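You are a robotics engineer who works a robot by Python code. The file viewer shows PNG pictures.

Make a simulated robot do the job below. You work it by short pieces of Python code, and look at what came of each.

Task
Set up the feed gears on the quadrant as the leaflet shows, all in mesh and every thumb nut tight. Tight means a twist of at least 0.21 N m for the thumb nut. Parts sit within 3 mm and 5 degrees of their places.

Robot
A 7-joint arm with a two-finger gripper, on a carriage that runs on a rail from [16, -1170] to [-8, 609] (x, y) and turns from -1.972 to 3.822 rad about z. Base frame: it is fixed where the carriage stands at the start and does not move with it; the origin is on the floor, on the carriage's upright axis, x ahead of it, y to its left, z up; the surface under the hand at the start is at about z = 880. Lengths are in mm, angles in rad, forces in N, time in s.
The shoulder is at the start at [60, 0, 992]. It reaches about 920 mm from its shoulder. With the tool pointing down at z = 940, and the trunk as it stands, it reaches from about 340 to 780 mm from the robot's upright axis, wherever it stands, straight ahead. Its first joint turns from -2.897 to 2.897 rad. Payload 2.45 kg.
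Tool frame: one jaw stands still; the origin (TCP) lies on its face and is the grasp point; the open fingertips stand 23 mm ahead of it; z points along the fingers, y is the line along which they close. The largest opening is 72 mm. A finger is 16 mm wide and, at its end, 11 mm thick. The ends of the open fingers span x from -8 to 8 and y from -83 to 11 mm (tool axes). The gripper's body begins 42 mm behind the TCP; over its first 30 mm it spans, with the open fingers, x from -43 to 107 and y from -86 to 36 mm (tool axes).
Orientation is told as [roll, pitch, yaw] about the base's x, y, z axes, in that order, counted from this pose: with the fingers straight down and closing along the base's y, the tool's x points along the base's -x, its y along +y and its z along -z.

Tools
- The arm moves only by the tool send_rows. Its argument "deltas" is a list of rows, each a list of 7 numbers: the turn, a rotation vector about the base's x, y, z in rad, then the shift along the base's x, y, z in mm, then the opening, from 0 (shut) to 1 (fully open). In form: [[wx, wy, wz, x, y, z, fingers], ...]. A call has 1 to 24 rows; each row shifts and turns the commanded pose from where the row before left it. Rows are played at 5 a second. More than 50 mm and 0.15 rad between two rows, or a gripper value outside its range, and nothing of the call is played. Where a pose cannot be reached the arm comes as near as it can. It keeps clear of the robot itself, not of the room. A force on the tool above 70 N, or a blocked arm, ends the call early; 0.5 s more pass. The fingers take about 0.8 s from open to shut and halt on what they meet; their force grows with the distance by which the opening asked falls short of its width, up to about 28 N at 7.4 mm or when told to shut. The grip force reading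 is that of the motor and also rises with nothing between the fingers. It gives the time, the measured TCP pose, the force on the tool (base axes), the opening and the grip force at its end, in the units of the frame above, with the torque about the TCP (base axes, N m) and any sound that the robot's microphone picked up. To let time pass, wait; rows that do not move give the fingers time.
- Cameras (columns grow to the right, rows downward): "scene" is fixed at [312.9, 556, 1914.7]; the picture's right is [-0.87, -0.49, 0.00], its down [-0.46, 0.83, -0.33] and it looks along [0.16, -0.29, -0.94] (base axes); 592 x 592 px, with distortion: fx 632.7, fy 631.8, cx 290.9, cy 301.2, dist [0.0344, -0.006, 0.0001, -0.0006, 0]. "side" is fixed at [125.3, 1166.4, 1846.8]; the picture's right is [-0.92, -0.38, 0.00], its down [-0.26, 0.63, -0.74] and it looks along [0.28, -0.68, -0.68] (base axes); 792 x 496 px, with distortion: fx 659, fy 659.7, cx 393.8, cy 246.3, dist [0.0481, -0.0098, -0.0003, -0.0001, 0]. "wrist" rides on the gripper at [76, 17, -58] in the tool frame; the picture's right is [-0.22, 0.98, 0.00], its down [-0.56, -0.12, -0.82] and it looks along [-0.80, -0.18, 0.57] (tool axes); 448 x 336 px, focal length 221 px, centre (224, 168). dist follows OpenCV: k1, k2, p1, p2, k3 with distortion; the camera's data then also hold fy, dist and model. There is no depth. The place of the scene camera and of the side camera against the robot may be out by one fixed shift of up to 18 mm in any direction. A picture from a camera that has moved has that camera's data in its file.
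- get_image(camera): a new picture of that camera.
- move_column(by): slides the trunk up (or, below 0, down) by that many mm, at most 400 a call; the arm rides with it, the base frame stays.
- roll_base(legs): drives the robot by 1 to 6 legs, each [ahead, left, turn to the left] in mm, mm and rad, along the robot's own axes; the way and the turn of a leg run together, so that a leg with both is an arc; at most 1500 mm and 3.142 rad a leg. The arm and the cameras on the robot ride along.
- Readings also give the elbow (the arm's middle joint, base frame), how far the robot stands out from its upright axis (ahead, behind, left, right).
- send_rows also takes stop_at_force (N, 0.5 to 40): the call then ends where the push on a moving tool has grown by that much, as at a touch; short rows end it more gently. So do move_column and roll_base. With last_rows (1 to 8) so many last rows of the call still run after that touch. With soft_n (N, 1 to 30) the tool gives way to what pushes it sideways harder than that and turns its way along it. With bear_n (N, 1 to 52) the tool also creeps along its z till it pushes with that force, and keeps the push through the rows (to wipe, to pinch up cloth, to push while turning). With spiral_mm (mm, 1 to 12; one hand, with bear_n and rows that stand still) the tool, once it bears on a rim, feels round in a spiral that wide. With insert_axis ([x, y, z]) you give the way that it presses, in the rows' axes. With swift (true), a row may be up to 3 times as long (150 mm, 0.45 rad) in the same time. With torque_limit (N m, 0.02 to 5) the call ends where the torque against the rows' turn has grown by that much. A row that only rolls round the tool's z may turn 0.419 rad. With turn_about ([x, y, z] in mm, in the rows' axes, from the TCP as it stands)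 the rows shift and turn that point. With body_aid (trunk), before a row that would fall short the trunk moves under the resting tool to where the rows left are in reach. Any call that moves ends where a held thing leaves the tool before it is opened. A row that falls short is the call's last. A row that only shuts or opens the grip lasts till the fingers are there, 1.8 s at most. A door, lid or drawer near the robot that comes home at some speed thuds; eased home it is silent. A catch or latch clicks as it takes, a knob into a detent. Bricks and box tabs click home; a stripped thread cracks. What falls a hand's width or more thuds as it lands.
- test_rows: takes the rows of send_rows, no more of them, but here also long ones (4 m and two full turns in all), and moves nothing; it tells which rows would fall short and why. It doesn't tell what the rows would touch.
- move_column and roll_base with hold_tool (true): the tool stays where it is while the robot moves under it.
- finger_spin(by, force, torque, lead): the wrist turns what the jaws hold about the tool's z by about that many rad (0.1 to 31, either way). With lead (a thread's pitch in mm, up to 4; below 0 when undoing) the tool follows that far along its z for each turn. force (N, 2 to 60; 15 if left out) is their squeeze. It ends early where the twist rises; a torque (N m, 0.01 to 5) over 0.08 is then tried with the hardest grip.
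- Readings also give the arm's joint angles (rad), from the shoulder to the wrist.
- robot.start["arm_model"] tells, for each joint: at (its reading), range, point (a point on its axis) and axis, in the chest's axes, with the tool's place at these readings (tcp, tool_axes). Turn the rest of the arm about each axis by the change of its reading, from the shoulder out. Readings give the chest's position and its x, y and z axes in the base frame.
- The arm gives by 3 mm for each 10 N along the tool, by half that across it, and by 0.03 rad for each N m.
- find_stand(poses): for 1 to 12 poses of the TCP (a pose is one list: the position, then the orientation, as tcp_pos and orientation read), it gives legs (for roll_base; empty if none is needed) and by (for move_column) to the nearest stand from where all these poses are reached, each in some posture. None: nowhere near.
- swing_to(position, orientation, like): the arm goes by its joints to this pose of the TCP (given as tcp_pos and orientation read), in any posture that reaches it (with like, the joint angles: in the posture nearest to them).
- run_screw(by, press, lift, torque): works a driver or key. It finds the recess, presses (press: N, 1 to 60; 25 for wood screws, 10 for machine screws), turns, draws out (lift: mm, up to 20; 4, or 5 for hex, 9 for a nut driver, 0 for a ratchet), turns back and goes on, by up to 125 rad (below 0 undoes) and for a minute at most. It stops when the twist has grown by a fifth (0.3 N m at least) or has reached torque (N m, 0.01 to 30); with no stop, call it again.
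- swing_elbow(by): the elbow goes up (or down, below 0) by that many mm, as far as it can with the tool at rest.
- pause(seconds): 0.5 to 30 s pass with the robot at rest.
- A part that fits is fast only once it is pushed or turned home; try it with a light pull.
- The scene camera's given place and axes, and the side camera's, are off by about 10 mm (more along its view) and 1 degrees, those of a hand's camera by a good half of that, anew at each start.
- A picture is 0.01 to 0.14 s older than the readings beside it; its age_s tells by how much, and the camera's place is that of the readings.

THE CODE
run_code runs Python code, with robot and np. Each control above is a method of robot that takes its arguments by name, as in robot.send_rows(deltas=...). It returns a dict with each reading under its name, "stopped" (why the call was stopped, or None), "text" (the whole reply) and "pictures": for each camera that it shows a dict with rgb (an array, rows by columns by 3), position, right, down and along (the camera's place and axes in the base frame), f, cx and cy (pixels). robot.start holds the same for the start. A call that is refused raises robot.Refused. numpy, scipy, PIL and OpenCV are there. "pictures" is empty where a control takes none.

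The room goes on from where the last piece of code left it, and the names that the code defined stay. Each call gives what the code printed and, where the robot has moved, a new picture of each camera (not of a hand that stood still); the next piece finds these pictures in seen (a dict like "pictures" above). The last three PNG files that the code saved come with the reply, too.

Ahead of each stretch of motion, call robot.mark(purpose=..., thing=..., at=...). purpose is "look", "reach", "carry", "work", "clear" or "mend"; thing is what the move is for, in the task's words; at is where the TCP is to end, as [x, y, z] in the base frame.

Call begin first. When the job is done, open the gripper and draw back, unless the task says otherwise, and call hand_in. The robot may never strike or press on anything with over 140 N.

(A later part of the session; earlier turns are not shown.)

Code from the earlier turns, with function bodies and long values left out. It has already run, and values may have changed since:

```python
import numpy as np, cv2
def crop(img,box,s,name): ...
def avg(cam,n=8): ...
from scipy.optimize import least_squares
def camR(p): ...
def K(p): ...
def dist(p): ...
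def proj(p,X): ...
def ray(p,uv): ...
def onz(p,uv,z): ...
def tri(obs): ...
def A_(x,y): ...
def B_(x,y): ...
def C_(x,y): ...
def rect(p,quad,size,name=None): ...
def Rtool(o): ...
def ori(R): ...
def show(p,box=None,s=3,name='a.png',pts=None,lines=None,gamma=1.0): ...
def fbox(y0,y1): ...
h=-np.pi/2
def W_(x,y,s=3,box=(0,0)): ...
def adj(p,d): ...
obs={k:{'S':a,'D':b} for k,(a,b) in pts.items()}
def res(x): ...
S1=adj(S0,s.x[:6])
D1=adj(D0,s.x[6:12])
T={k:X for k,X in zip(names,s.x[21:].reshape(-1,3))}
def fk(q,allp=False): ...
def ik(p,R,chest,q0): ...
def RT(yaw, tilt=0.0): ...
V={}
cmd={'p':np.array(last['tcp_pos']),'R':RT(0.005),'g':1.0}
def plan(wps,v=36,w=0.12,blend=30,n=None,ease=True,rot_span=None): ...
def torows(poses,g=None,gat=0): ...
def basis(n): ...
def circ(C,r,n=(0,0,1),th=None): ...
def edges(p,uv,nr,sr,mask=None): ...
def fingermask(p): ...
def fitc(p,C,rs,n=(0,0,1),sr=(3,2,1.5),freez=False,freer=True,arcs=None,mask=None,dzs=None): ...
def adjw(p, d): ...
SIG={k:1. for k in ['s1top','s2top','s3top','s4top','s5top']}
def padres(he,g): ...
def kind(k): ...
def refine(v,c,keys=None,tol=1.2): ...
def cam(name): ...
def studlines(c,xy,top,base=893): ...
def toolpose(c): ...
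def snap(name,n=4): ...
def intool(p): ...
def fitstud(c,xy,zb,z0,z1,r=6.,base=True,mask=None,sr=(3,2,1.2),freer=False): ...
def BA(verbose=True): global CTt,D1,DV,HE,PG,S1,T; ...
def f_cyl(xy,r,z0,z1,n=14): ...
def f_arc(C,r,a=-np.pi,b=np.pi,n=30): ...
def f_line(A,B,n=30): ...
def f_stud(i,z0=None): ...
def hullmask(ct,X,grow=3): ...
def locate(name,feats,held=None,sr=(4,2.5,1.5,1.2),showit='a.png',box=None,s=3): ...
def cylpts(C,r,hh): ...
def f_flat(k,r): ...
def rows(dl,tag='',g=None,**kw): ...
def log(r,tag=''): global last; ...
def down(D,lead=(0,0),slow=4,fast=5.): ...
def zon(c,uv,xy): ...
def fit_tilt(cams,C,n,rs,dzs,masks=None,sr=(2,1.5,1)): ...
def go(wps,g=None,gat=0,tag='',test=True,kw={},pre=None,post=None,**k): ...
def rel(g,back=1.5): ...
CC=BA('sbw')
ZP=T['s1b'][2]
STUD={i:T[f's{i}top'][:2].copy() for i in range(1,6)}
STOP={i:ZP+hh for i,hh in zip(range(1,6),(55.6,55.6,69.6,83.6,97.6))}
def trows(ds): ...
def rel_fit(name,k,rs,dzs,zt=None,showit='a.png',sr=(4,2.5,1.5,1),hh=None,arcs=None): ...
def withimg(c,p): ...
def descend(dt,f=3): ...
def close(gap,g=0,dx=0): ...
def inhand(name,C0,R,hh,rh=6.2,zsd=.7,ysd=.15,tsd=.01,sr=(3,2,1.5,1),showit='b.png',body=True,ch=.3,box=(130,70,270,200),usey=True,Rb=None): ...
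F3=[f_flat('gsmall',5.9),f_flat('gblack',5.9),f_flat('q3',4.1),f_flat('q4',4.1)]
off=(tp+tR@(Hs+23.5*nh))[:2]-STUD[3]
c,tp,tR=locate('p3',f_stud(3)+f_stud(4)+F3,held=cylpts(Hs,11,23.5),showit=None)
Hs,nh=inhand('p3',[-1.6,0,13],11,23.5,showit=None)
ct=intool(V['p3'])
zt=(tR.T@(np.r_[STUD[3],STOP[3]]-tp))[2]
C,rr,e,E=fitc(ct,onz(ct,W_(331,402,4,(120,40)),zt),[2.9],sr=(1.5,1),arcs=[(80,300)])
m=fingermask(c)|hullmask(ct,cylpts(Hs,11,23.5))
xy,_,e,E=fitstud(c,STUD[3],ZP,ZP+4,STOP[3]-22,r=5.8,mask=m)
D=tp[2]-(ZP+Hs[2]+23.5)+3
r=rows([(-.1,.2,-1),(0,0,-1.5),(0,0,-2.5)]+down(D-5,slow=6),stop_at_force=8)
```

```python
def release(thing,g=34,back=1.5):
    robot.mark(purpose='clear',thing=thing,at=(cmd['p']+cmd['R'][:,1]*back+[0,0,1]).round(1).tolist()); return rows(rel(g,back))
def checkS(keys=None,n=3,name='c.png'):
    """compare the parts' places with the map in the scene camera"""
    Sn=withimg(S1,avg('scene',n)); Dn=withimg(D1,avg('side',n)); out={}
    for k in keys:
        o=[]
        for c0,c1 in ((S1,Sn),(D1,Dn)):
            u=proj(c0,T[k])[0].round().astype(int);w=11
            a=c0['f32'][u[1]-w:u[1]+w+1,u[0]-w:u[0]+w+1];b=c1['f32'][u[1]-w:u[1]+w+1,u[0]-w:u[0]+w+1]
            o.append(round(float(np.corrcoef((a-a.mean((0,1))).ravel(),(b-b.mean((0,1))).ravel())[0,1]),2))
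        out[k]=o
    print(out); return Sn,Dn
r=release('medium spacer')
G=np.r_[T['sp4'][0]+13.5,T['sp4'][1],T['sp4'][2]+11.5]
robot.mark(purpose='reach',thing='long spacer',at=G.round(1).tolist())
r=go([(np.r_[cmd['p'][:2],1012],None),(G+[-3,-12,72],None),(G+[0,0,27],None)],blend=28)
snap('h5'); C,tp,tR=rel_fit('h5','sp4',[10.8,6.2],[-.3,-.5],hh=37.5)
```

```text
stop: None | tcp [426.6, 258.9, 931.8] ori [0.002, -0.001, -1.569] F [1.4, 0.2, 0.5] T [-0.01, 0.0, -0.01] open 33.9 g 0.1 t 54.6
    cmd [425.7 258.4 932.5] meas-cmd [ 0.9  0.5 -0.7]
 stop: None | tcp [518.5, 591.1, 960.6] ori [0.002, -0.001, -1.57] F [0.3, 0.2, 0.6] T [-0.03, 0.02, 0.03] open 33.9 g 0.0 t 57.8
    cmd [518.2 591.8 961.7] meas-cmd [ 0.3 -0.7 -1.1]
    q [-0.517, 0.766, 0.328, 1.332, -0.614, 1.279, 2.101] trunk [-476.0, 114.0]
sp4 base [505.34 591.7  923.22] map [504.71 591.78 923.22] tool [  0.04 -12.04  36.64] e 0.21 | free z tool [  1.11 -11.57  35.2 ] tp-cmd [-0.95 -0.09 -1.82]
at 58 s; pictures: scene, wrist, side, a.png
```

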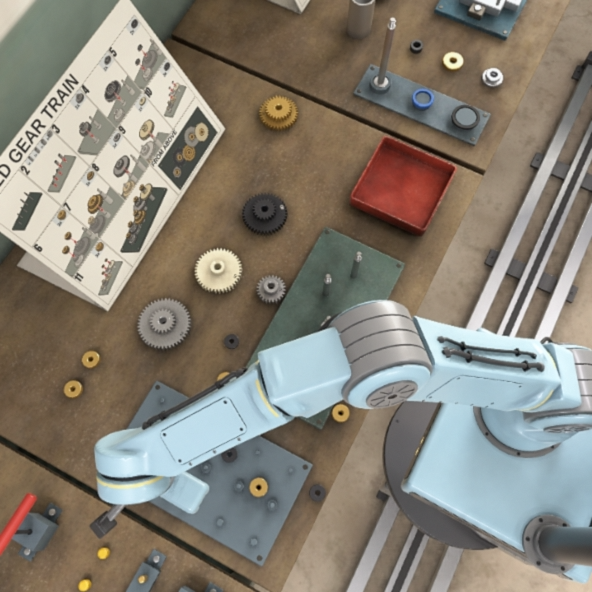

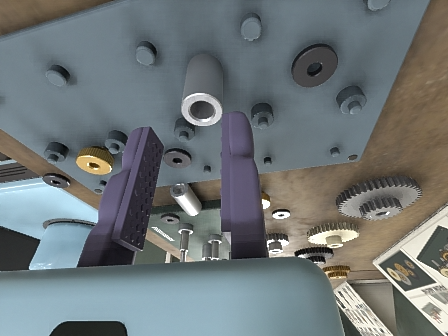

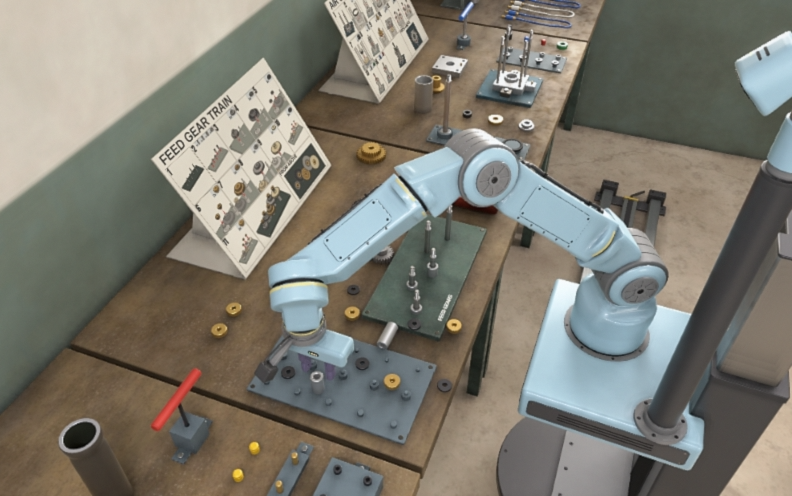

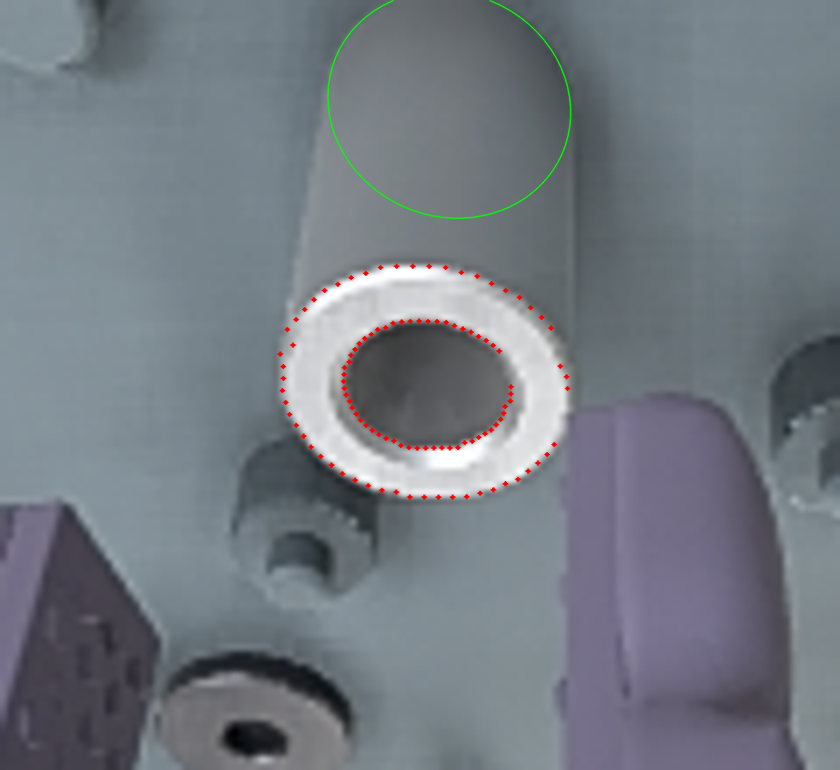

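```python
r=descend((0.1,1.0,24.7)); assert not r['stopped']
snap('t4'); Ci,ni=inhand('t4',[0,-13,11.8],11,37.5,usey=False,zsd=1,sr=(5,3,2,1.5,1),showit=None)
assert abs(Ci[0])<2.5 and -16<Ci[1]<-10.5
r=close(-Ci[1]-11.0); assert 19<r['opening']<22.5
snap('g4'); Hs,nh=inhand('g4',Ci,11,37.5,showit=None); assert np.abs(Hs-Ci)[[0,2]].max()<1.5
tgt=np.r_[STUD[4]-(RT(h)@Hs)[:2]+[0,-.5],STOP[4]+Hs[2]+37.5+7]
robot.mark(purpose='carry',thing='long spacer',at=[tgt[0],tgt[1],ZP+Hs[2]+37.5])
r=go([(cmd['p']+[-2,-8,85],None),(tgt+[3,12,24],RT(h)),(tgt,None)],blend=32)
snap('c7'); Hs,nh=inhand('c7',Hs,11,37.5)
c,tp,tR=locate('c7',f_stud(4)+f_stud(5)+F3,held=cylpts(Hs,11,37.5))
print((tp+tR@(Hs+37.5*nh))-np.r_[STUD[4],STOP[4]])
```

```text
stop: None | tcp [519.4, 591.3, 936.3] ori [0.002, -0.001, -1.569] F [0.6, -0.6, -0.3] T [0.01, -0.01, 0.02] open 33.9 g 0.0 t 59.7
    cmd [519.2 591.9 937. ] meas-cmd [ 0.2 -0.6 -0.7]
in hand [  0.52 -13.97  12.01] [-0.003 -0.001  1.   ] dr [ 0.12 -0.01] med 0.17 111
 stop: None | tcp [517.2, 592.9, 935.3] ori [0.002, -0.001, -1.57] F [0.0, 0.1, 0.9] T [0.01, 0.0, 0.01] open 20.9 g 27.7 t 60.4
    ['mean force: [-0.37, -0.1, 0.03]']
    cmd [516.2 591.9 937. ] meas-cmd [ 1.   1.  -1.7]
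in hand [ -0.2  -10.62  12.02] [-0.003 -0.001  1.   ] dr [ 0.12 -0.02] med 0.18 101
 stop: None | tcp [458.7, 196.6, 1033.5] ori [0.002, -0.001, -1.569] F [-0.2, -0.1, -0.7] T [0.03, -0.01, 0.02] open 20.9 g 27.4 t 63.8
    cmd [ 456.8  197.7 1033.8] meas-cmd [ 1.9 -1.1 -0.3]
    q [0.227, 0.211, 0.25, 2.016, -0.356, 1.075, 1.344] trunk [-476.0, 114.0]
in hand [ -0.32 -10.62  12.13] [-0.003 -0.001  1.   ] dr [ 0.1  -0.02] med 0.15 101
c7 tool [ 457.98  196.19 1033.26] sd [0.26 0.27 0.34] vis-read [-0.72 -0.41 -0.24] vis-cmd [ 1.16 -1.5  -0.51] rot [-0.0006 -0.0047 -0.0002] n 122 med 0.45
[ 1.33944701 -2.24282225  6.33647238]
at 64 s; pictures: scene, wrist, side, b.png, a.png
```

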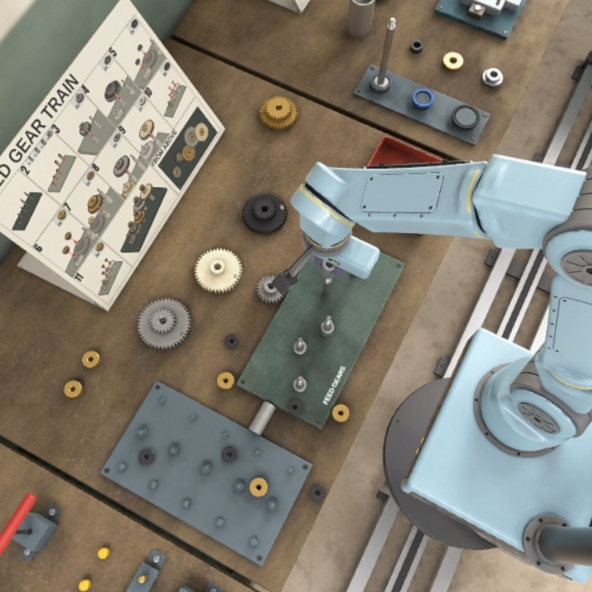

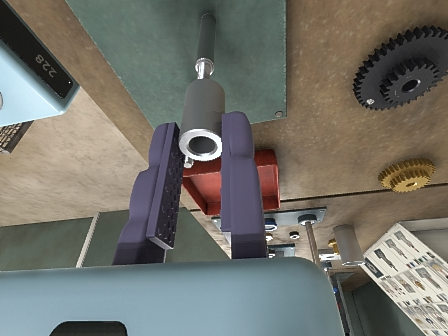

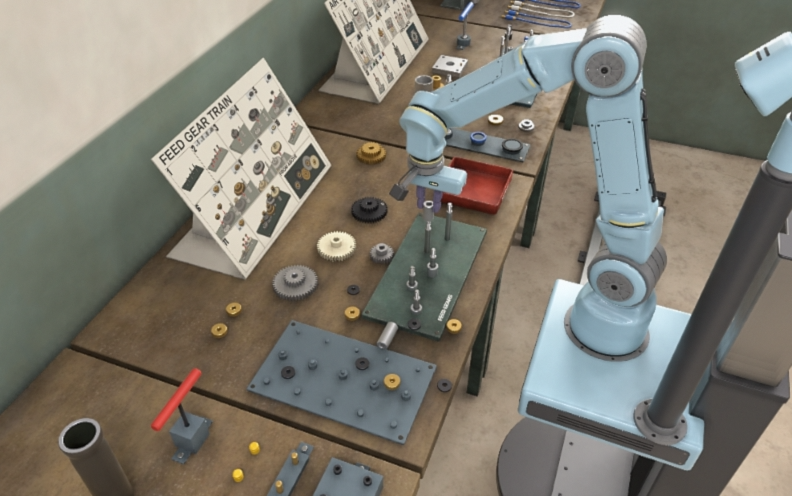

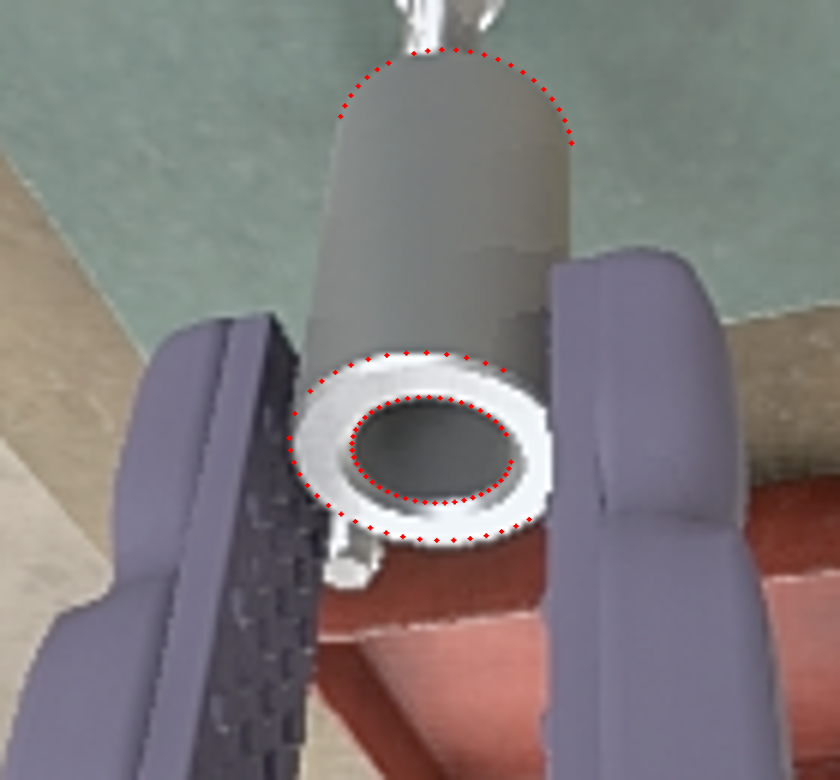

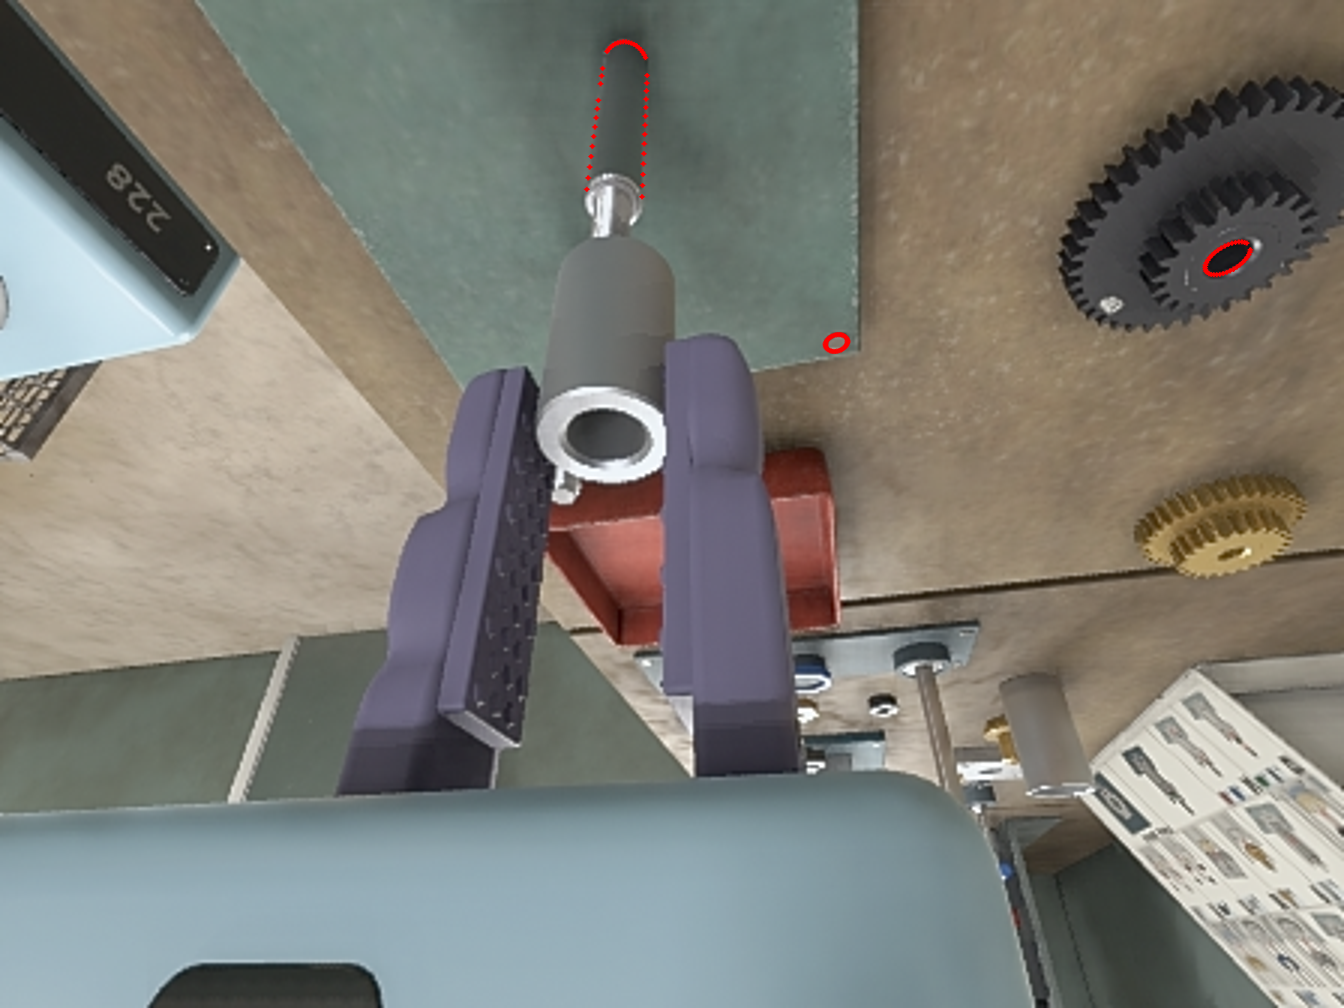

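```python
def addobs(v,circles=(),studs=(),held=None,tol=2.5):
    c=CC.get(v) or cam(v); m=fingermask(V[v])
    if held is not None: m=m|hullmask(intool(V[v]),held)
    for k,rs in circles:
        u0=proj(c,T[k])[0]
        if not(3<u0[0]<445 and 3<u0[1]<262) or m[int(u0[1]),int(u0[0])]: continue
        try: C,rr,e,E=fitc(c,T[k],rs,mask=m,sr=(2.2,1.5,1.1))
        except Exception: continue
        u=proj(c,C)[0]; good=e<.25 and np.linalg.norm(u-u0)<tol and abs(rr[0]-rs[0])<.6 and len(E)>40*len(rs)
        print(v,k,(u-u0).round(1),rr.round(1),round(e,2),good)
        if good: obs[k][v]=u
    for i in studs:
        xy,rr,e,E=fitstud(c,STUD[i],ZP,ZP+4,STOP[i]-22,r=5.8,mask=m,sr=(2,1.5,1.1))
        print(v,i,(xy-STUD[i]).round(2),round(e,2),len(E)); k=f's{i}b'
        obs.setdefault(k,{})[v]=proj(c,np.r_[xy,ZP])[0]; T.setdefault(k,np.r_[xy,ZP])
CL=[('gsmall',[5.9]),('gblack',[5.9]),('gbrass',[5.9]),('q2',[4.1]),('q3',[4.1]),('q4',[4.1]),('nutD',[14,4.3]),('wA',[13,4.2])]
addobs('c2',CL,(1,2,4));addobs('c3',CL,(2,));addobs('c6',CL,(3,4),held=cylpts([-1.6,-10.6,13],11,23.5));addobs('c5',CL,(3,4),held=cylpts([-1.6,-10.6,13],11,23.5));addobs('c7',CL,(4,),held=cylpts(Hs,11,37.5))
obs['s5top']['c7']=W_(349,573,6,(130,70));SIG[('s5top','c7')]=.4
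obs['s4top']['c5']=W_(835,541);SIG[('s4top','c5')]=.4
for k in ('sp4',): obs.pop(k)
CC.update(BA('sqg'))
```

```text
c2 gsmall [-0.8 -0.7] [5.8] 0.14 True
c2 gblack [-1.4 -0.3] [5.4] 0.27 False
c2 gbrass [ 0.3 -0.5] [7.5] 0.14 False
c2 q2 [-0.2 -0.3] [4.3] 0.15 True
c2 q4 [-0.3 -1. ] [0.5] 0.09 False
c2 nutD [-0.1 -0.9] [13.9  4.2] 0.17 True
c2 wA [-1.8 -0.2] [12.8  4.1] 0.12 False
c2 1 [-0.43  0.22] 0.2 44
c2 2 [-0.44  0.38] 0.15 45
c2 4 [-0.81  1.43] 0.13 46
c3 gsmall [ 0.  -0.1] [6.] 0.1 True
c3 gblack [-0.3  0.4] [6.2] 0.24 True
c3 gbrass [-0.3  0.4] [5.5] 0.19 True
c3 q3 [0.2 0.1] [3.7] 0.1 True
c3 q4 [-0.3  0.2] [3.8] 0.15 True
c3 2 [-0.01 -0.07] 0.19 45
c6 gsmall [-0.3  0.4] [6.1] 0.13 True
c6 gblack [-0.5 -0.2] [5.4] 0.17 True
c6 gbrass [-0.8  0.3] [5.3] 0.13 False
c6 q3 [0.1 0.2] [3.7] 0.09 True
c6 q4 [-0.4  0.3] [3.5] 0.13 False
c6 3 [-0.1   0.11] 0.18 38
c6 4 [0.11 0.01] 0.11 45
c5 gsmall [-0.2  0.4] [6.2] 0.11 True
c5 gblack [-0.1 -0.3] [5.8] 0.13 True
c5 gbrass [-0.3  0. ] [5.1] 0.1 False
c5 q3 [ 0.2 -0.1] [3.4] 0.2 False
c5 q4 [-0.3  0.1] [3.5] 0.12 True
c5 3 [-0.07  0.06] 0.24 44
c5 4 [ 0.16 -0.1 ] 0.11 45
c7 gblack [ 0.7 -0.7] [6.1] 0.1 True
c7 gbrass [0.7 0. ] [5.8] 0.19 True
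c7 q4 [-0.   0.3] [3.6] 0.15 True
c7 4 [ 0.2  -0.14] 0.35 44
cost 59.97041591032638 n 477 HE [-1.734  -1.6057  3.4999  0.0044  0.0032 -0.0014] sd [0.2317 0.3909 0.6021 0.0011 0.0018 0.0013] pad [  7.35 -31.86   0.89  22.63] cam in tool [ 73.72  16.35 -55.72]
c1 [ 0.0967 -0.8445 -0.742   0.0015  0.0005  0.0007] vis-read [-1.37  0.45  0.37] [ 0.     -0.0007 -0.0008] vis-cmd [-1.97  1.85  1.77]
c2 [ 0.0528  0.2839  0.6149 -0.0002  0.0002  0.0004] vis-read [-1.56  1.9  -0.26] [ 0.      0.0002 -0.002 ] vis-cmd [-2.16  0.4   1.24]
c3 [ 0.3562 -0.2363  0.7125  0.0005  0.0002  0.0003] vis-read [-0.96  0.7  -1.65] [-0.0015 -0.0013 -0.0013] vis-cmd [ 0.48 -0.46 -1.69]
c5 [ 0.3216 -0.7116  0.2395 -0.0006 -0.0001 -0.0003] vis-read [-1.76  0.68 -1.18] [-0.001  -0.0002 -0.0028] vis-cmd [-1.27  0.94  0.07]
c6 [ 0.4894 -0.6381 -0.7704  0.0001 -0.0003  0.0008] vis-read [-1.83  1.43 -1.15] [-0.0008 -0.0017 -0.0026] vis-cmd [-0.74  1.39 -2.1 ]
c7 [ 0.1938  0.4852 -0.1325  0.0002 -0.0005 -0.0017] vis-read [-1.5  -0.26 -0.73] [ 0.0006 -0.0028 -0.0031] vis-cmd [ 0.38 -1.36 -1.  ]
h1 [-0.1304 -0.254  -0.6234 -0.0001 -0.0003 -0.0012] vis-read [-0.47 -0.2  -0.34] [-0.0008 -0.0004 -0.0015] vis-cmd [-0.47  0.1   1.56]
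h2 [-0.2185 -1.0036  0.5799 -0.0003  0.0003  0.0003] vis-read [-1.18  0.45 -0.53] [-0.0011 -0.0005 -0.002 ] vis-cmd [-1.18 -0.55 -0.63]
h3 [-0.7112  1.5797 -0.376  -0.0003 -0.0002  0.0001] vis-read [-0.18 -0.41 -0.3 ] [ 0.0014 -0.0016 -0.001 ] vis-cmd [-1.85  0.19  0.22]
roll [-1.4518  1.3042  0.285  -0.0003  0.0002  0.0007] vis-read [-1.42  1.81  0.74] [-0.0008 -0.     -0.0001] vis-cmd 
start [ 0.2982  0.6792  0.0376 -0.0003 -0.0002 -0.0001] vis-read [ 0.32  0.45 -0.68] [0.0001 0.0007 0.0011] vis-cmd 
sp1 [393.2 423.8 888.6] {'S': 0.1, 'D': 0.1, 'h1': 0.0, 'h2': 0.0}
sp2 [322.1 579.5 893.5] {'S': 0.0, 'D': 0.1, 'h3': 0.0}
gblack [617.6 110.2 905.4] {'S': 0.2, 'D': 0.4, 'start': 0.7, 'h1': 0.1, 'c1': 0.1, 'c3': 0.2, 'c6': 0.0, 'c5': 0.2, 'c7': 0.2}
gwhite [634.5 248.  904.3] {'S': 0.1, 'D': 0.0, 'start': 0.4, 'roll': 0.7}
gsmall [534.6 235.2 905. ] {'S': 0.4, 'D': 0.1, 'start': 0.3, 'roll': 0.3, 'h1': 0.1, 'h2': 0.3, 'c1': 0.0, 'c2': 0.1, 'c3': 0.2, 'c6': 0.1, 'c5': 0.0}
ggrey [664.6 378.3 905.5] {'S': 0.0, 'D': 0.1, 'roll': 0.1}
q1 [494.1 403.1 894.1] {'S': 0.2, 'D': 0.3, 'roll': 0.1, 'h1': 0.2, 'h2': 0.0}
q2 [352.4 401.  894.2] {'S': 0.7, 'D': 0.4, 'h1': 0.6, 'c1': 0.1, 'h3': 0.3, 'c2': 0.0}
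q3 [356.6  89.3 894.2] {'S': 0.1, 'D': 0.2, 'c3': 0.3, 'c6': 0.2}
q4 [498.1  91.1 894.2] {'S': 0.6, 'D': 0.3, 'start': 0.2, 'roll': 0.2, 'h1': 0.1, 'h2': 0.1, 'c1': 0.1, 'c3': 0.0, 'c5': 0.2, 'c7': 0.2}
s1top [407.6 363.2 949.2] {'S': 0.6, 'D': 0.5, 'c1': 0.1}
s2top [438.6 307.6 949.1] {'S': 0.4, 'D': 0.3, 'roll': 0.5, 'h1': 0.3, 'c1': 0.0}
s3top [412.9 257.8 963.4] {'S': 0.6, 'D': 0.5, 'roll': 0.6}
s4top [445.7 198.4 976.9] {'S': 0.6, 'D': 0.3, 'roll': 0.6, 'h1': 0.7, 'c1': 0.3, 'c5': 0.2}
s5top [418.4 144.8 990.7] {'S': 0.3, 'D': 0.3, 'roll': 0.4, 'c7': 0.0}
scr [ 587.3 -215.1  886.7] {'S': 0.1, 'start': 0.1, 'roll': 0.2}
gbrass [700.3 -93.2 905.5] {'S': 0.1, 'D': 0.9, 'roll': 0.1, 'c3': 0.1, 'c7': 0.1}
s1b [407.6 363.2 893.6] {'c1': 0.3, 'c2': 0.1}
s2b [438.6 307.6 893.6] {'c1': 0.1, 'h1': 0.1, 'h2': 0.1, 'c2': 0.2, 'c3': 0.0}
s4b [445.7 198.4 893.6] {'c1': 0.1, 'h1': 0.1, 'roll': 0.5, 'c2': 0.1, 'c6': 0.1, 'c5': 0.1, 'c7': 0.1}
s5b [418.4 144.8 893.6] {'roll': 0.1}
s3b [412.9 257.8 893.6] {'c6': 0.0, 'c5': 0.0}
at 64 s; pictures: none, as the robot has not moved
```

```python
def setmap():
    global ZP,STUD,STOP,F3
    ZP=T['s1b'][2]; STUD={i:T[f's{i}top'][:2].copy() for i in range(1,6)}; STOP={i:ZP+hh for i,hh in zip(range(1,6),(55.6,55.6,69.6,83.6,97.6))}
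    F3=[f_flat('gsmall',5.9),f_flat('gblack',5.9),f_flat('q3',3.8),f_flat('q4',3.8)]
setmap()
Hs,nh=inhand('c7',Hs,11,37.5,showit=None); tp,tR=toolpose(CC['c7'])
o=(tp+tR@(Hs+37.5*nh))-np.r_[STUD[4],STOP[4]]; print(o)
D=o[2]+15.5
r=rows([(-o[0]*.8,-o[1]*.8,-3)]+[(0,0,-(D-3)/4)]*4,stop_at_force=5)
snap('c8')
c,tp,tR=locate('c8',f_stud(4)+f_stud(5)+F3,held=cylpts(Hs,11,37.5),showit=None)
off=(tp+tR@(Hs+37.5*nh))-np.r_[STUD[4],STOP[4]]; print(off)
if not r['stopped'] and np.linalg.norm(off[:2])<2.2:
    D=tp[2]-(ZP+Hs[2]+37.5)+3
    r=rows([(-off[0]*.8,-off[1]*.8,-1.5),(0,0,-2),(0,0,-2),(0,0,-2.5)]+down(D-8,slow=5),stop_at_force=8)
    snap('p4'); _=show(V['p4'],box=(120,40,330,270),s=4,gamma=.8)
```

```text
in hand [ -0.35 -10.61  12.14] [-0.001 -0.001  1.   ] dr [ 0.12 -0.01] med 0.14 100
[ 1.08594143 -2.43677005  5.87875015]
 stop: None | tcp [456.8, 199.4, 1011.2] ori [0.002, -0.001, -1.569] F [0.0, -0.7, -0.7] T [-0.02, 0.02, -0.01] open 20.9 g 28.1 t 65.3
    cmd [ 456.   199.6 1012.4] meas-cmd [ 0.8 -0.2 -1.2]
c8 tool [ 455.03  200.78 1011.1 ] sd [0.25 0.25 0.31] vis-read [-1.77  1.38 -0.1 ] vis-cmd [-0.92  1.13 -1.29] rot [-0.0004 -0.0022 -0.0026] n 116 med 0.17
[ -1.21743007   2.01630947 -15.76329308]
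at 65 s; pictures: scene, wrist, side
```

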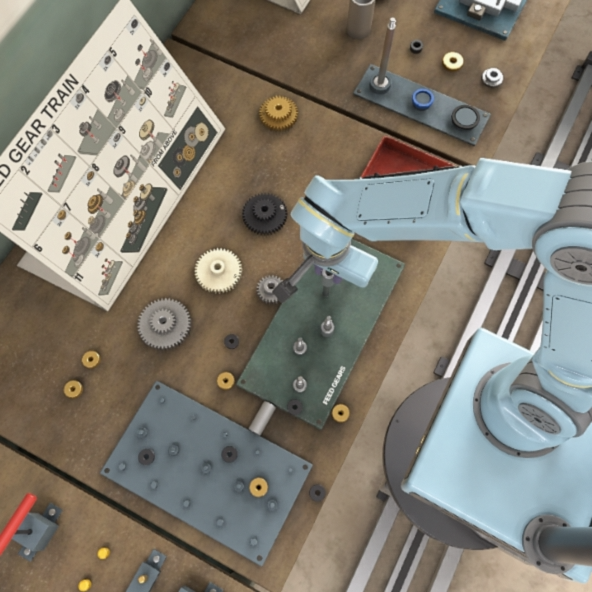

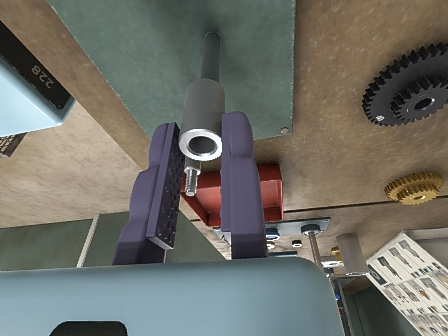

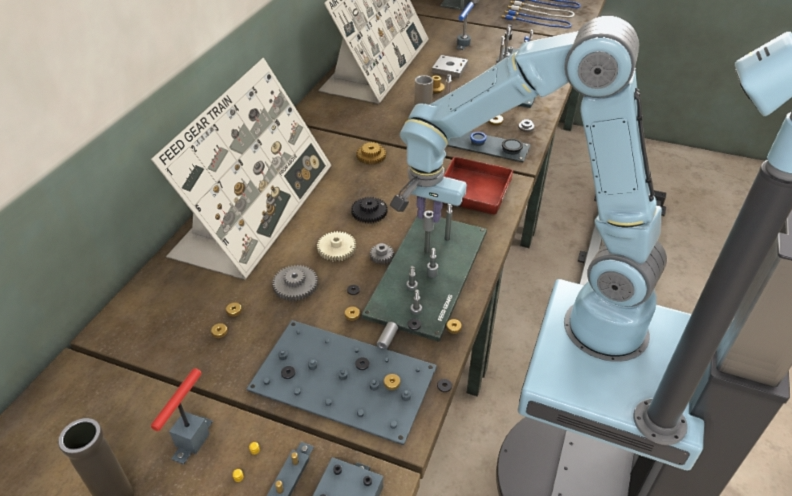

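```python
OFF=np.array([.7,-.9])
D=tp[2]-(ZP+Hs[2]+37.5)+3
r=rows([(-off[0]*.9,-off[1]*.95,-.5),(0,0,-1.5),(0,0,-1.5),(0,0,-2),(0,0,-2.5)]+down(D-8,slow=5),stop_at_force=8)
snap('p4'); _=show(V['p4'],box=(120,20,330,270),s=4,gamma=.8)
print(cmd['p'][:2]-(STUD[4]-(cmd['R']@Hs)[:2]), ZP+Hs[2]+37.5)
```

```text
stop: stopped in row 22: the force on the tool changed by as much as was asked; the commanded pose now lies on the r | tcp [458.0, 198.4, 943.4] ori [0.002, -0.001, -1.569] F [0.6, -0.7, 0.1] T [-0.02, 0.01, -0.03] open 20.9 g 28.3 t 70.4
    cmd [457.  197.7 943.4] meas-cmd [1.  0.7 0. ]
[ 0.74049404 -0.99421439] 943.2385553831002
at 70 s; pictures: scene, wrist, side, a.png
```

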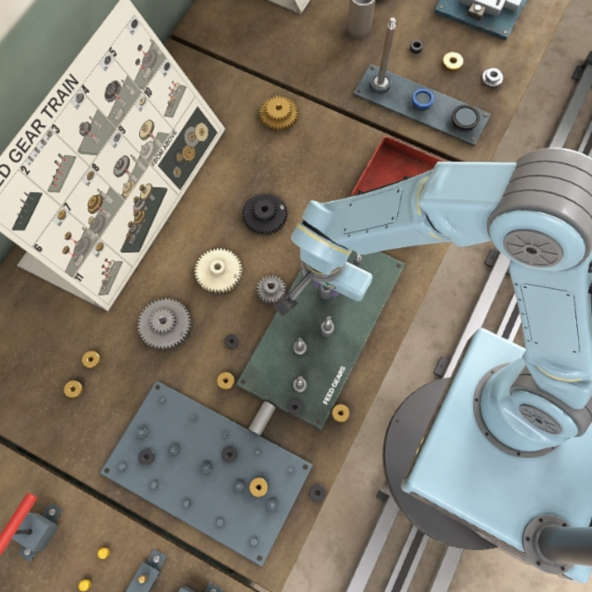

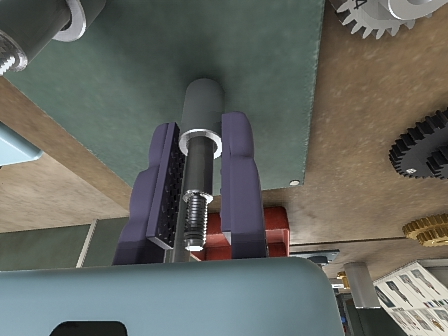

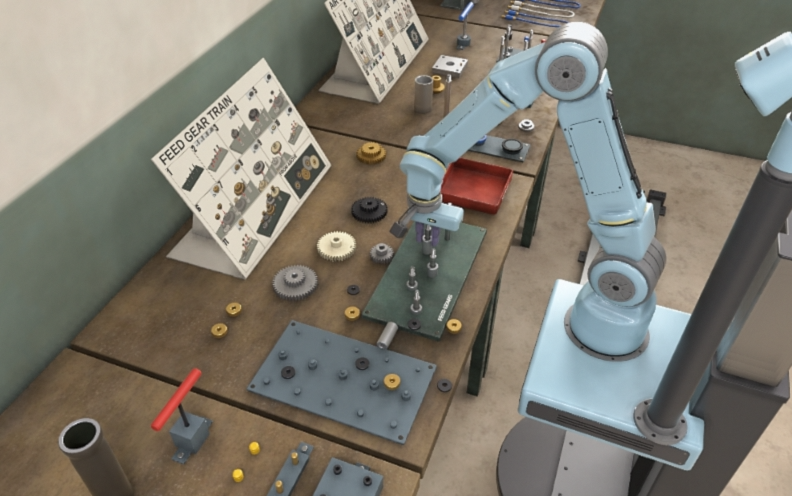

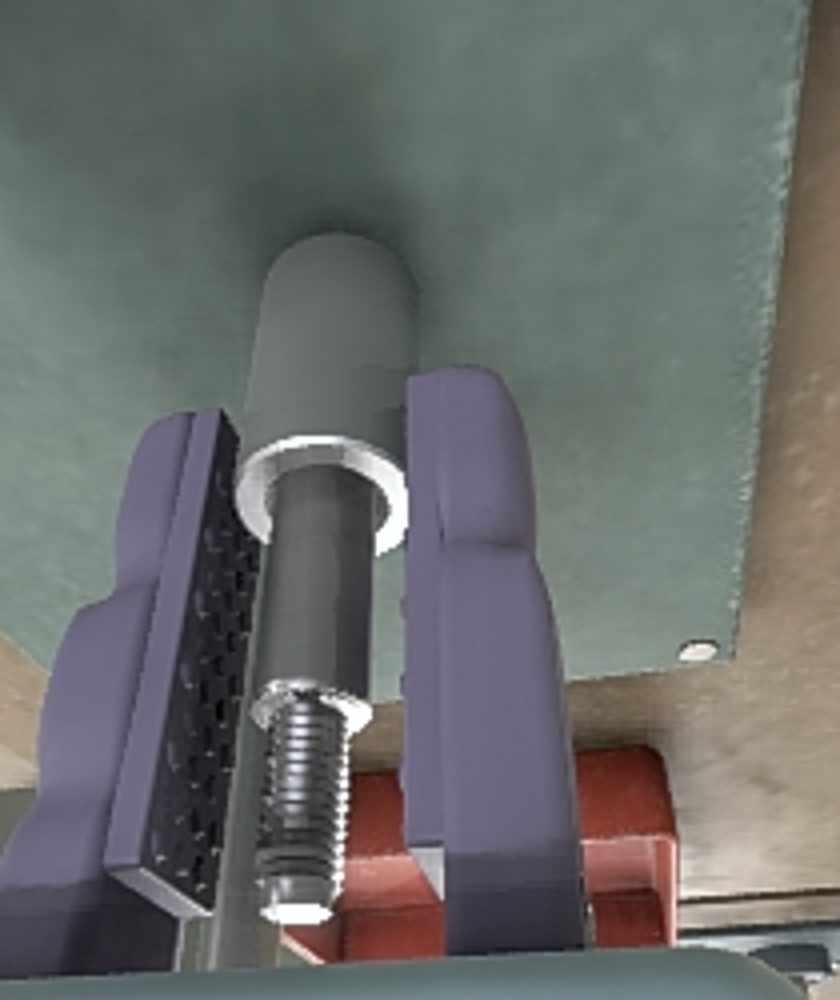

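```python
def basis(n):
    n=np.array(n,float);n/=np.linalg.norm(n);e=np.array([1.,0,0]) if abs(n[0])<.9 else np.array([0,1.,0]);a=e-(e@n)*n;a/=np.linalg.norm(a);return a,np.cross(n,a),n
def cylmodel(c,A,n,L,R=11.,ends=True):
    """A: centre of end 0, n: axis toward end 1. visible outline points and tangents"""
    a,b,n=basis(n);d=c['position']-A;dp=d-(d@n)*n;a0=np.arctan2(dp@b,dp@a);da=np.arccos(min(R/np.linalg.norm(dp),1));X=[];Tg=[]
    for sg in(1,-1):
        q=A+R*(np.cos(a0+sg*da)*a+np.sin(a0+sg*da)*b);X.append(q+np.outer(np.linspace(2,L-2,20),n));Tg.append(np.tile(n,(20,1)))
    for s_,facing in((.3,(d@n)<0),(L-.3,(d@n)>L)):
        th=np.linspace(0,2*np.pi,36,endpoint=False) if facing else a0+np.linspace(-da+.15,da-.15,24)
        for r in ([R-.15,6.2] if facing else [R-.15]):
            X.append(circ(A+s_*n,r,n,th));Tg.append(-np.outer(np.sin(th),a)+np.outer(np.cos(th),b))
    return np.concatenate(X),np.concatenate(Tg)
def fitcyl(cs,A,n,L,masks,prior=(3,3,3,.1,.1,1),sr=(5,3,2,1.3)):
    A=np.array(A,float);a,b,n0=basis(n);x=np.zeros(6)
    def un(x): m=n0+x[3]*a+x[4]*b;return A+x[:3],m/np.linalg.norm(m),L+x[5]
    for s_ in sr:
        E=[]
        for c,m in zip(cs,masks):
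            X,Tg=cylmodel(c,*un(x));U=proj(c,X);N=proj(c,X+.1*Tg)-U;N=np.c_[N[:,1],-N[:,0]];N/=np.linalg.norm(N,axis=1)[:,None];e,ok,_=edges(c,U,N,s_,m);E.append((c,e,N,ok))
        def f(x):
            r=np.concatenate([((proj(c,cylmodel(c,*un(x))[0])-e)*N).sum(1)[ok] for c,e,N,ok in E])/.4
            return np.r_[np.sign(r)*np.sqrt(np.log1p(r*r))*.5,x/np.array(prior)]
        s=least_squares(f,x,x_scale=[1,1,1,.02,.02,1]);x=s.x
    return (*un(x),np.median(np.abs(s.fun[:-6]))*.8)
cg,_,_=locate('g1',[f_flat('q1',4.1),f_flat('b2',4.1),f_flat('wB',12.6),f_flat('gsmall',5.9)]+f_stud(2),held=cylpts([0,-10.6,13],11,9.5),showit=None)
ZT=T['wA'][2]-4.3; print('table',ZT)
A0=onz(cg,(306,29),ZT+11); print(A0)
A5,n5,L5,e=fitcyl([cg,CC['h2'],CC['h1']],A0,[0,-1,0],51.5,[fingermask(V[v]) for v in('g1','h2','h1')],prior=(3,3,.5,.1,.01,1)); print(A5,n5,L5,e)
_=show(cg,box=(230,0,380,180),s=5,pts=proj(cg,cylmodel(cg,A5,n5,L5)[0]),gamma=.7)
Sn,Dn=checkS(['wA','wB','wC','wD','wE','nutA','nutB','nutC','nutD','nutE','gblack','gwhite','ggrey','gbrass'])
_=show(Sn,box=(210,360,330,480),s=7,pts=proj(Sn,cylmodel(Sn,A5,n5,L5)[0]),name='b.png')
```

```text
g1 tool [404.09 424.27 902.87] sd [0.18 0.12 0.1 ] vis-read [-1.31  1.27 -0.53] vis-cmd [-1.91  0.57 -0.13] rot [ 0.0015  0.0017 -0.0021] n 152 med 0.37
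table 880.3822261376644
[436.81044643 465.68493959 891.38222614]
[436.85413897 465.30234088 890.60271232] [-0.00539827 -0.99998288  0.0022571 ] 51.35582478123496 0.21754585078788083
{'wA': [1.0, 1.0], 'wB': [0.36, 0.51], 'wC': [0.99, 0.99], 'wD': [1.0, 1.0], 'wE': [1.0, 0.99], 'nutA': [1.0, 1.0], 'nutB': [1.0, 1.0], 'nutC': [1.0, 1.0], 'nutD': [1.0, 1.0], 'nutE': [1.0, 1.0], 'gblack': [1.0, 1.0], 'gwhite': [0.99, 1.0], 'ggrey': [1.0, 1.0], 'gbrass': [1.0, 1.0]}
at 70 s; pictures: a.png, b.png
```

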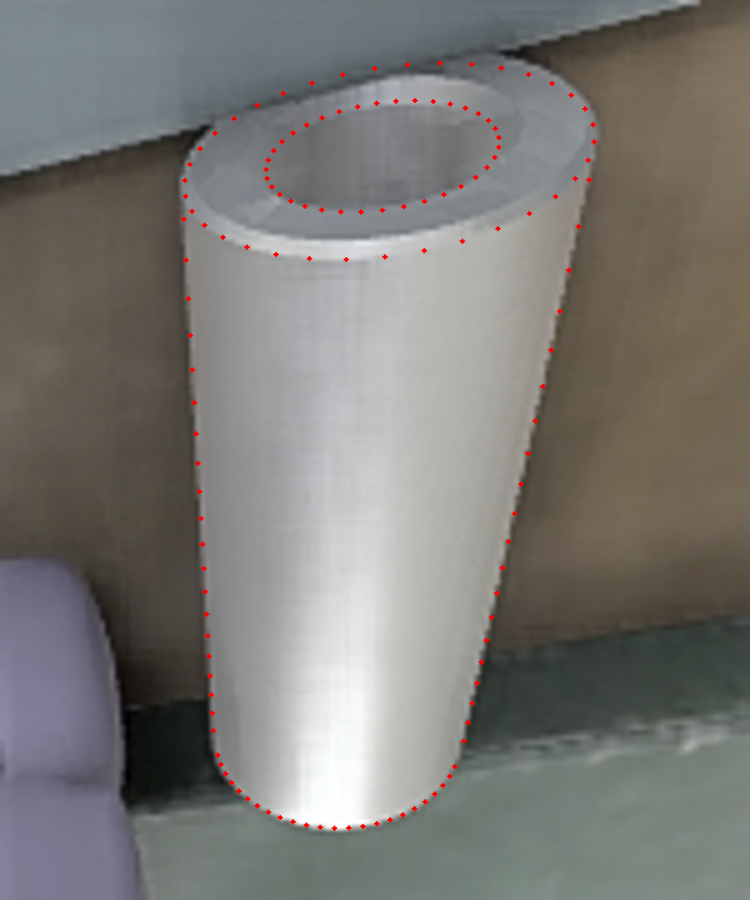

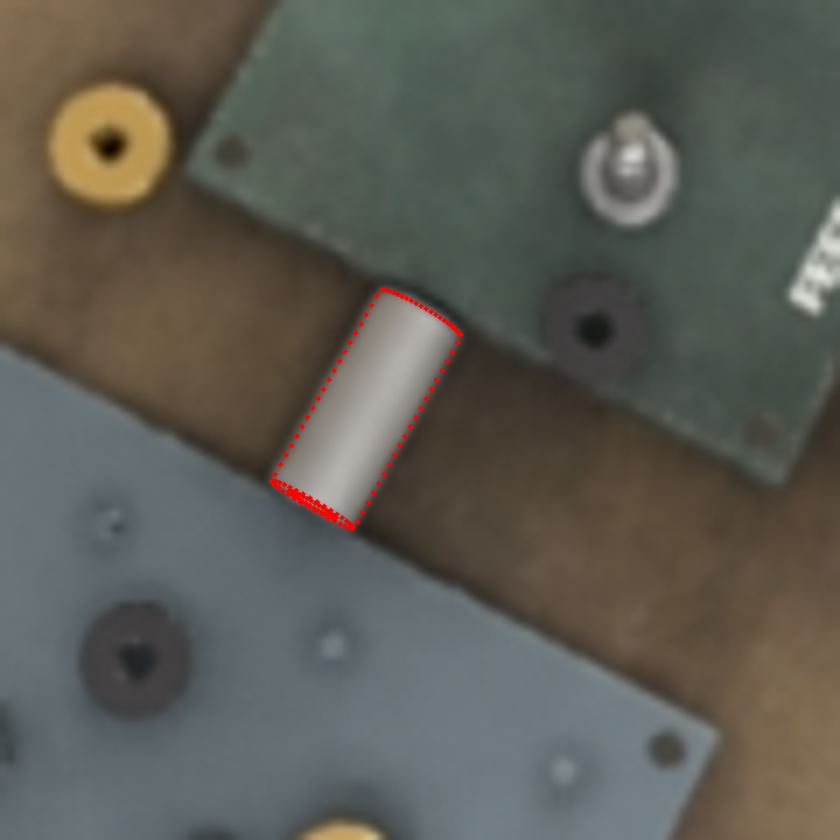

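```python
r=release('long spacer')
t5=-0.38; R5=RT(h,t5); P5=A5+n5*12.5
G5=P5-R5@np.array([0,-13.3,16.3])+np.r_[OFF,0]; print(G5)
robot.mark(purpose='reach',thing='longest spacer',at=G5.round(1).tolist())
r=go([(np.r_[cmd['p'][:2],1028],None),(G5+[0,-5,95],R5),(G5+[0,0,32],None)],blend=30)
snap('h6')
c,tp,tR=locate('h6',[f_flat('q1',4.1),f_flat('q2',4.1),f_flat('b2',4.1),f_flat('wB',12.6),f_flat('nutC',14),f_flat('nutD',14),f_flat('wA',13)],showit=None)
A,n,L,e=fitcyl([c],A5,n5,L5,[fingermask(V['h6'])],prior=(3,3,.3,.1,.005,.3)); print(A,n,L,e,'tool',tR.T@(A+12.5*n-tp),tR.T@n)
_=show(c,pts=proj(c,cylmodel(c,A,n,L)[0]),gamma=.8)
```

```text
stop: None | tcp [460.4, 198.3, 944.0] ori [0.002, -0.001, -1.569] F [-0.2, -0.4, -0.8] T [0.04, -0.01, 0.03] open 33.5 g 0.1 t 71.3
    cmd [458.5 197.7 944.4] meas-cmd [ 1.9  0.6 -0.4]
[450.78666064 457.9485585  905.76815963]
 stop: None | tcp [451.2, 456.9, 937.9] ori [0.0, -0.381, -1.578] F [0.1, -0.5, -1.5] T [-0.01, 0.02, 0.01] open 33.5 g 0.0 t 74.4
    cmd [450.8 457.9 937.8] meas-cmd [ 0.4 -1.   0.1]
    q [-0.499, 0.599, 0.264, 1.772, -0.841, 1.311, 2.236] trunk [-475.0, 115.0]
h6 tool [450.06 457.6  937.69] sd [0.23 0.17 0.17] vis-read [-1.14  0.7  -0.21] vis-cmd [-0.72 -0.35 -0.08] rot [-0.0001 -0.002  -0.0053] n 210 med 0.35
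[437.0929566  465.29095555 890.63080706] [-0.00375343 -0.99999286  0.00044073] 51.27802780012629 0.17643208029242252 tool [ 12.9206262  -13.08589805  45.48287041] [-0.92878789  0.00159599  0.37060829]
at 74 s; pictures: scene, wrist, side, a.png
```

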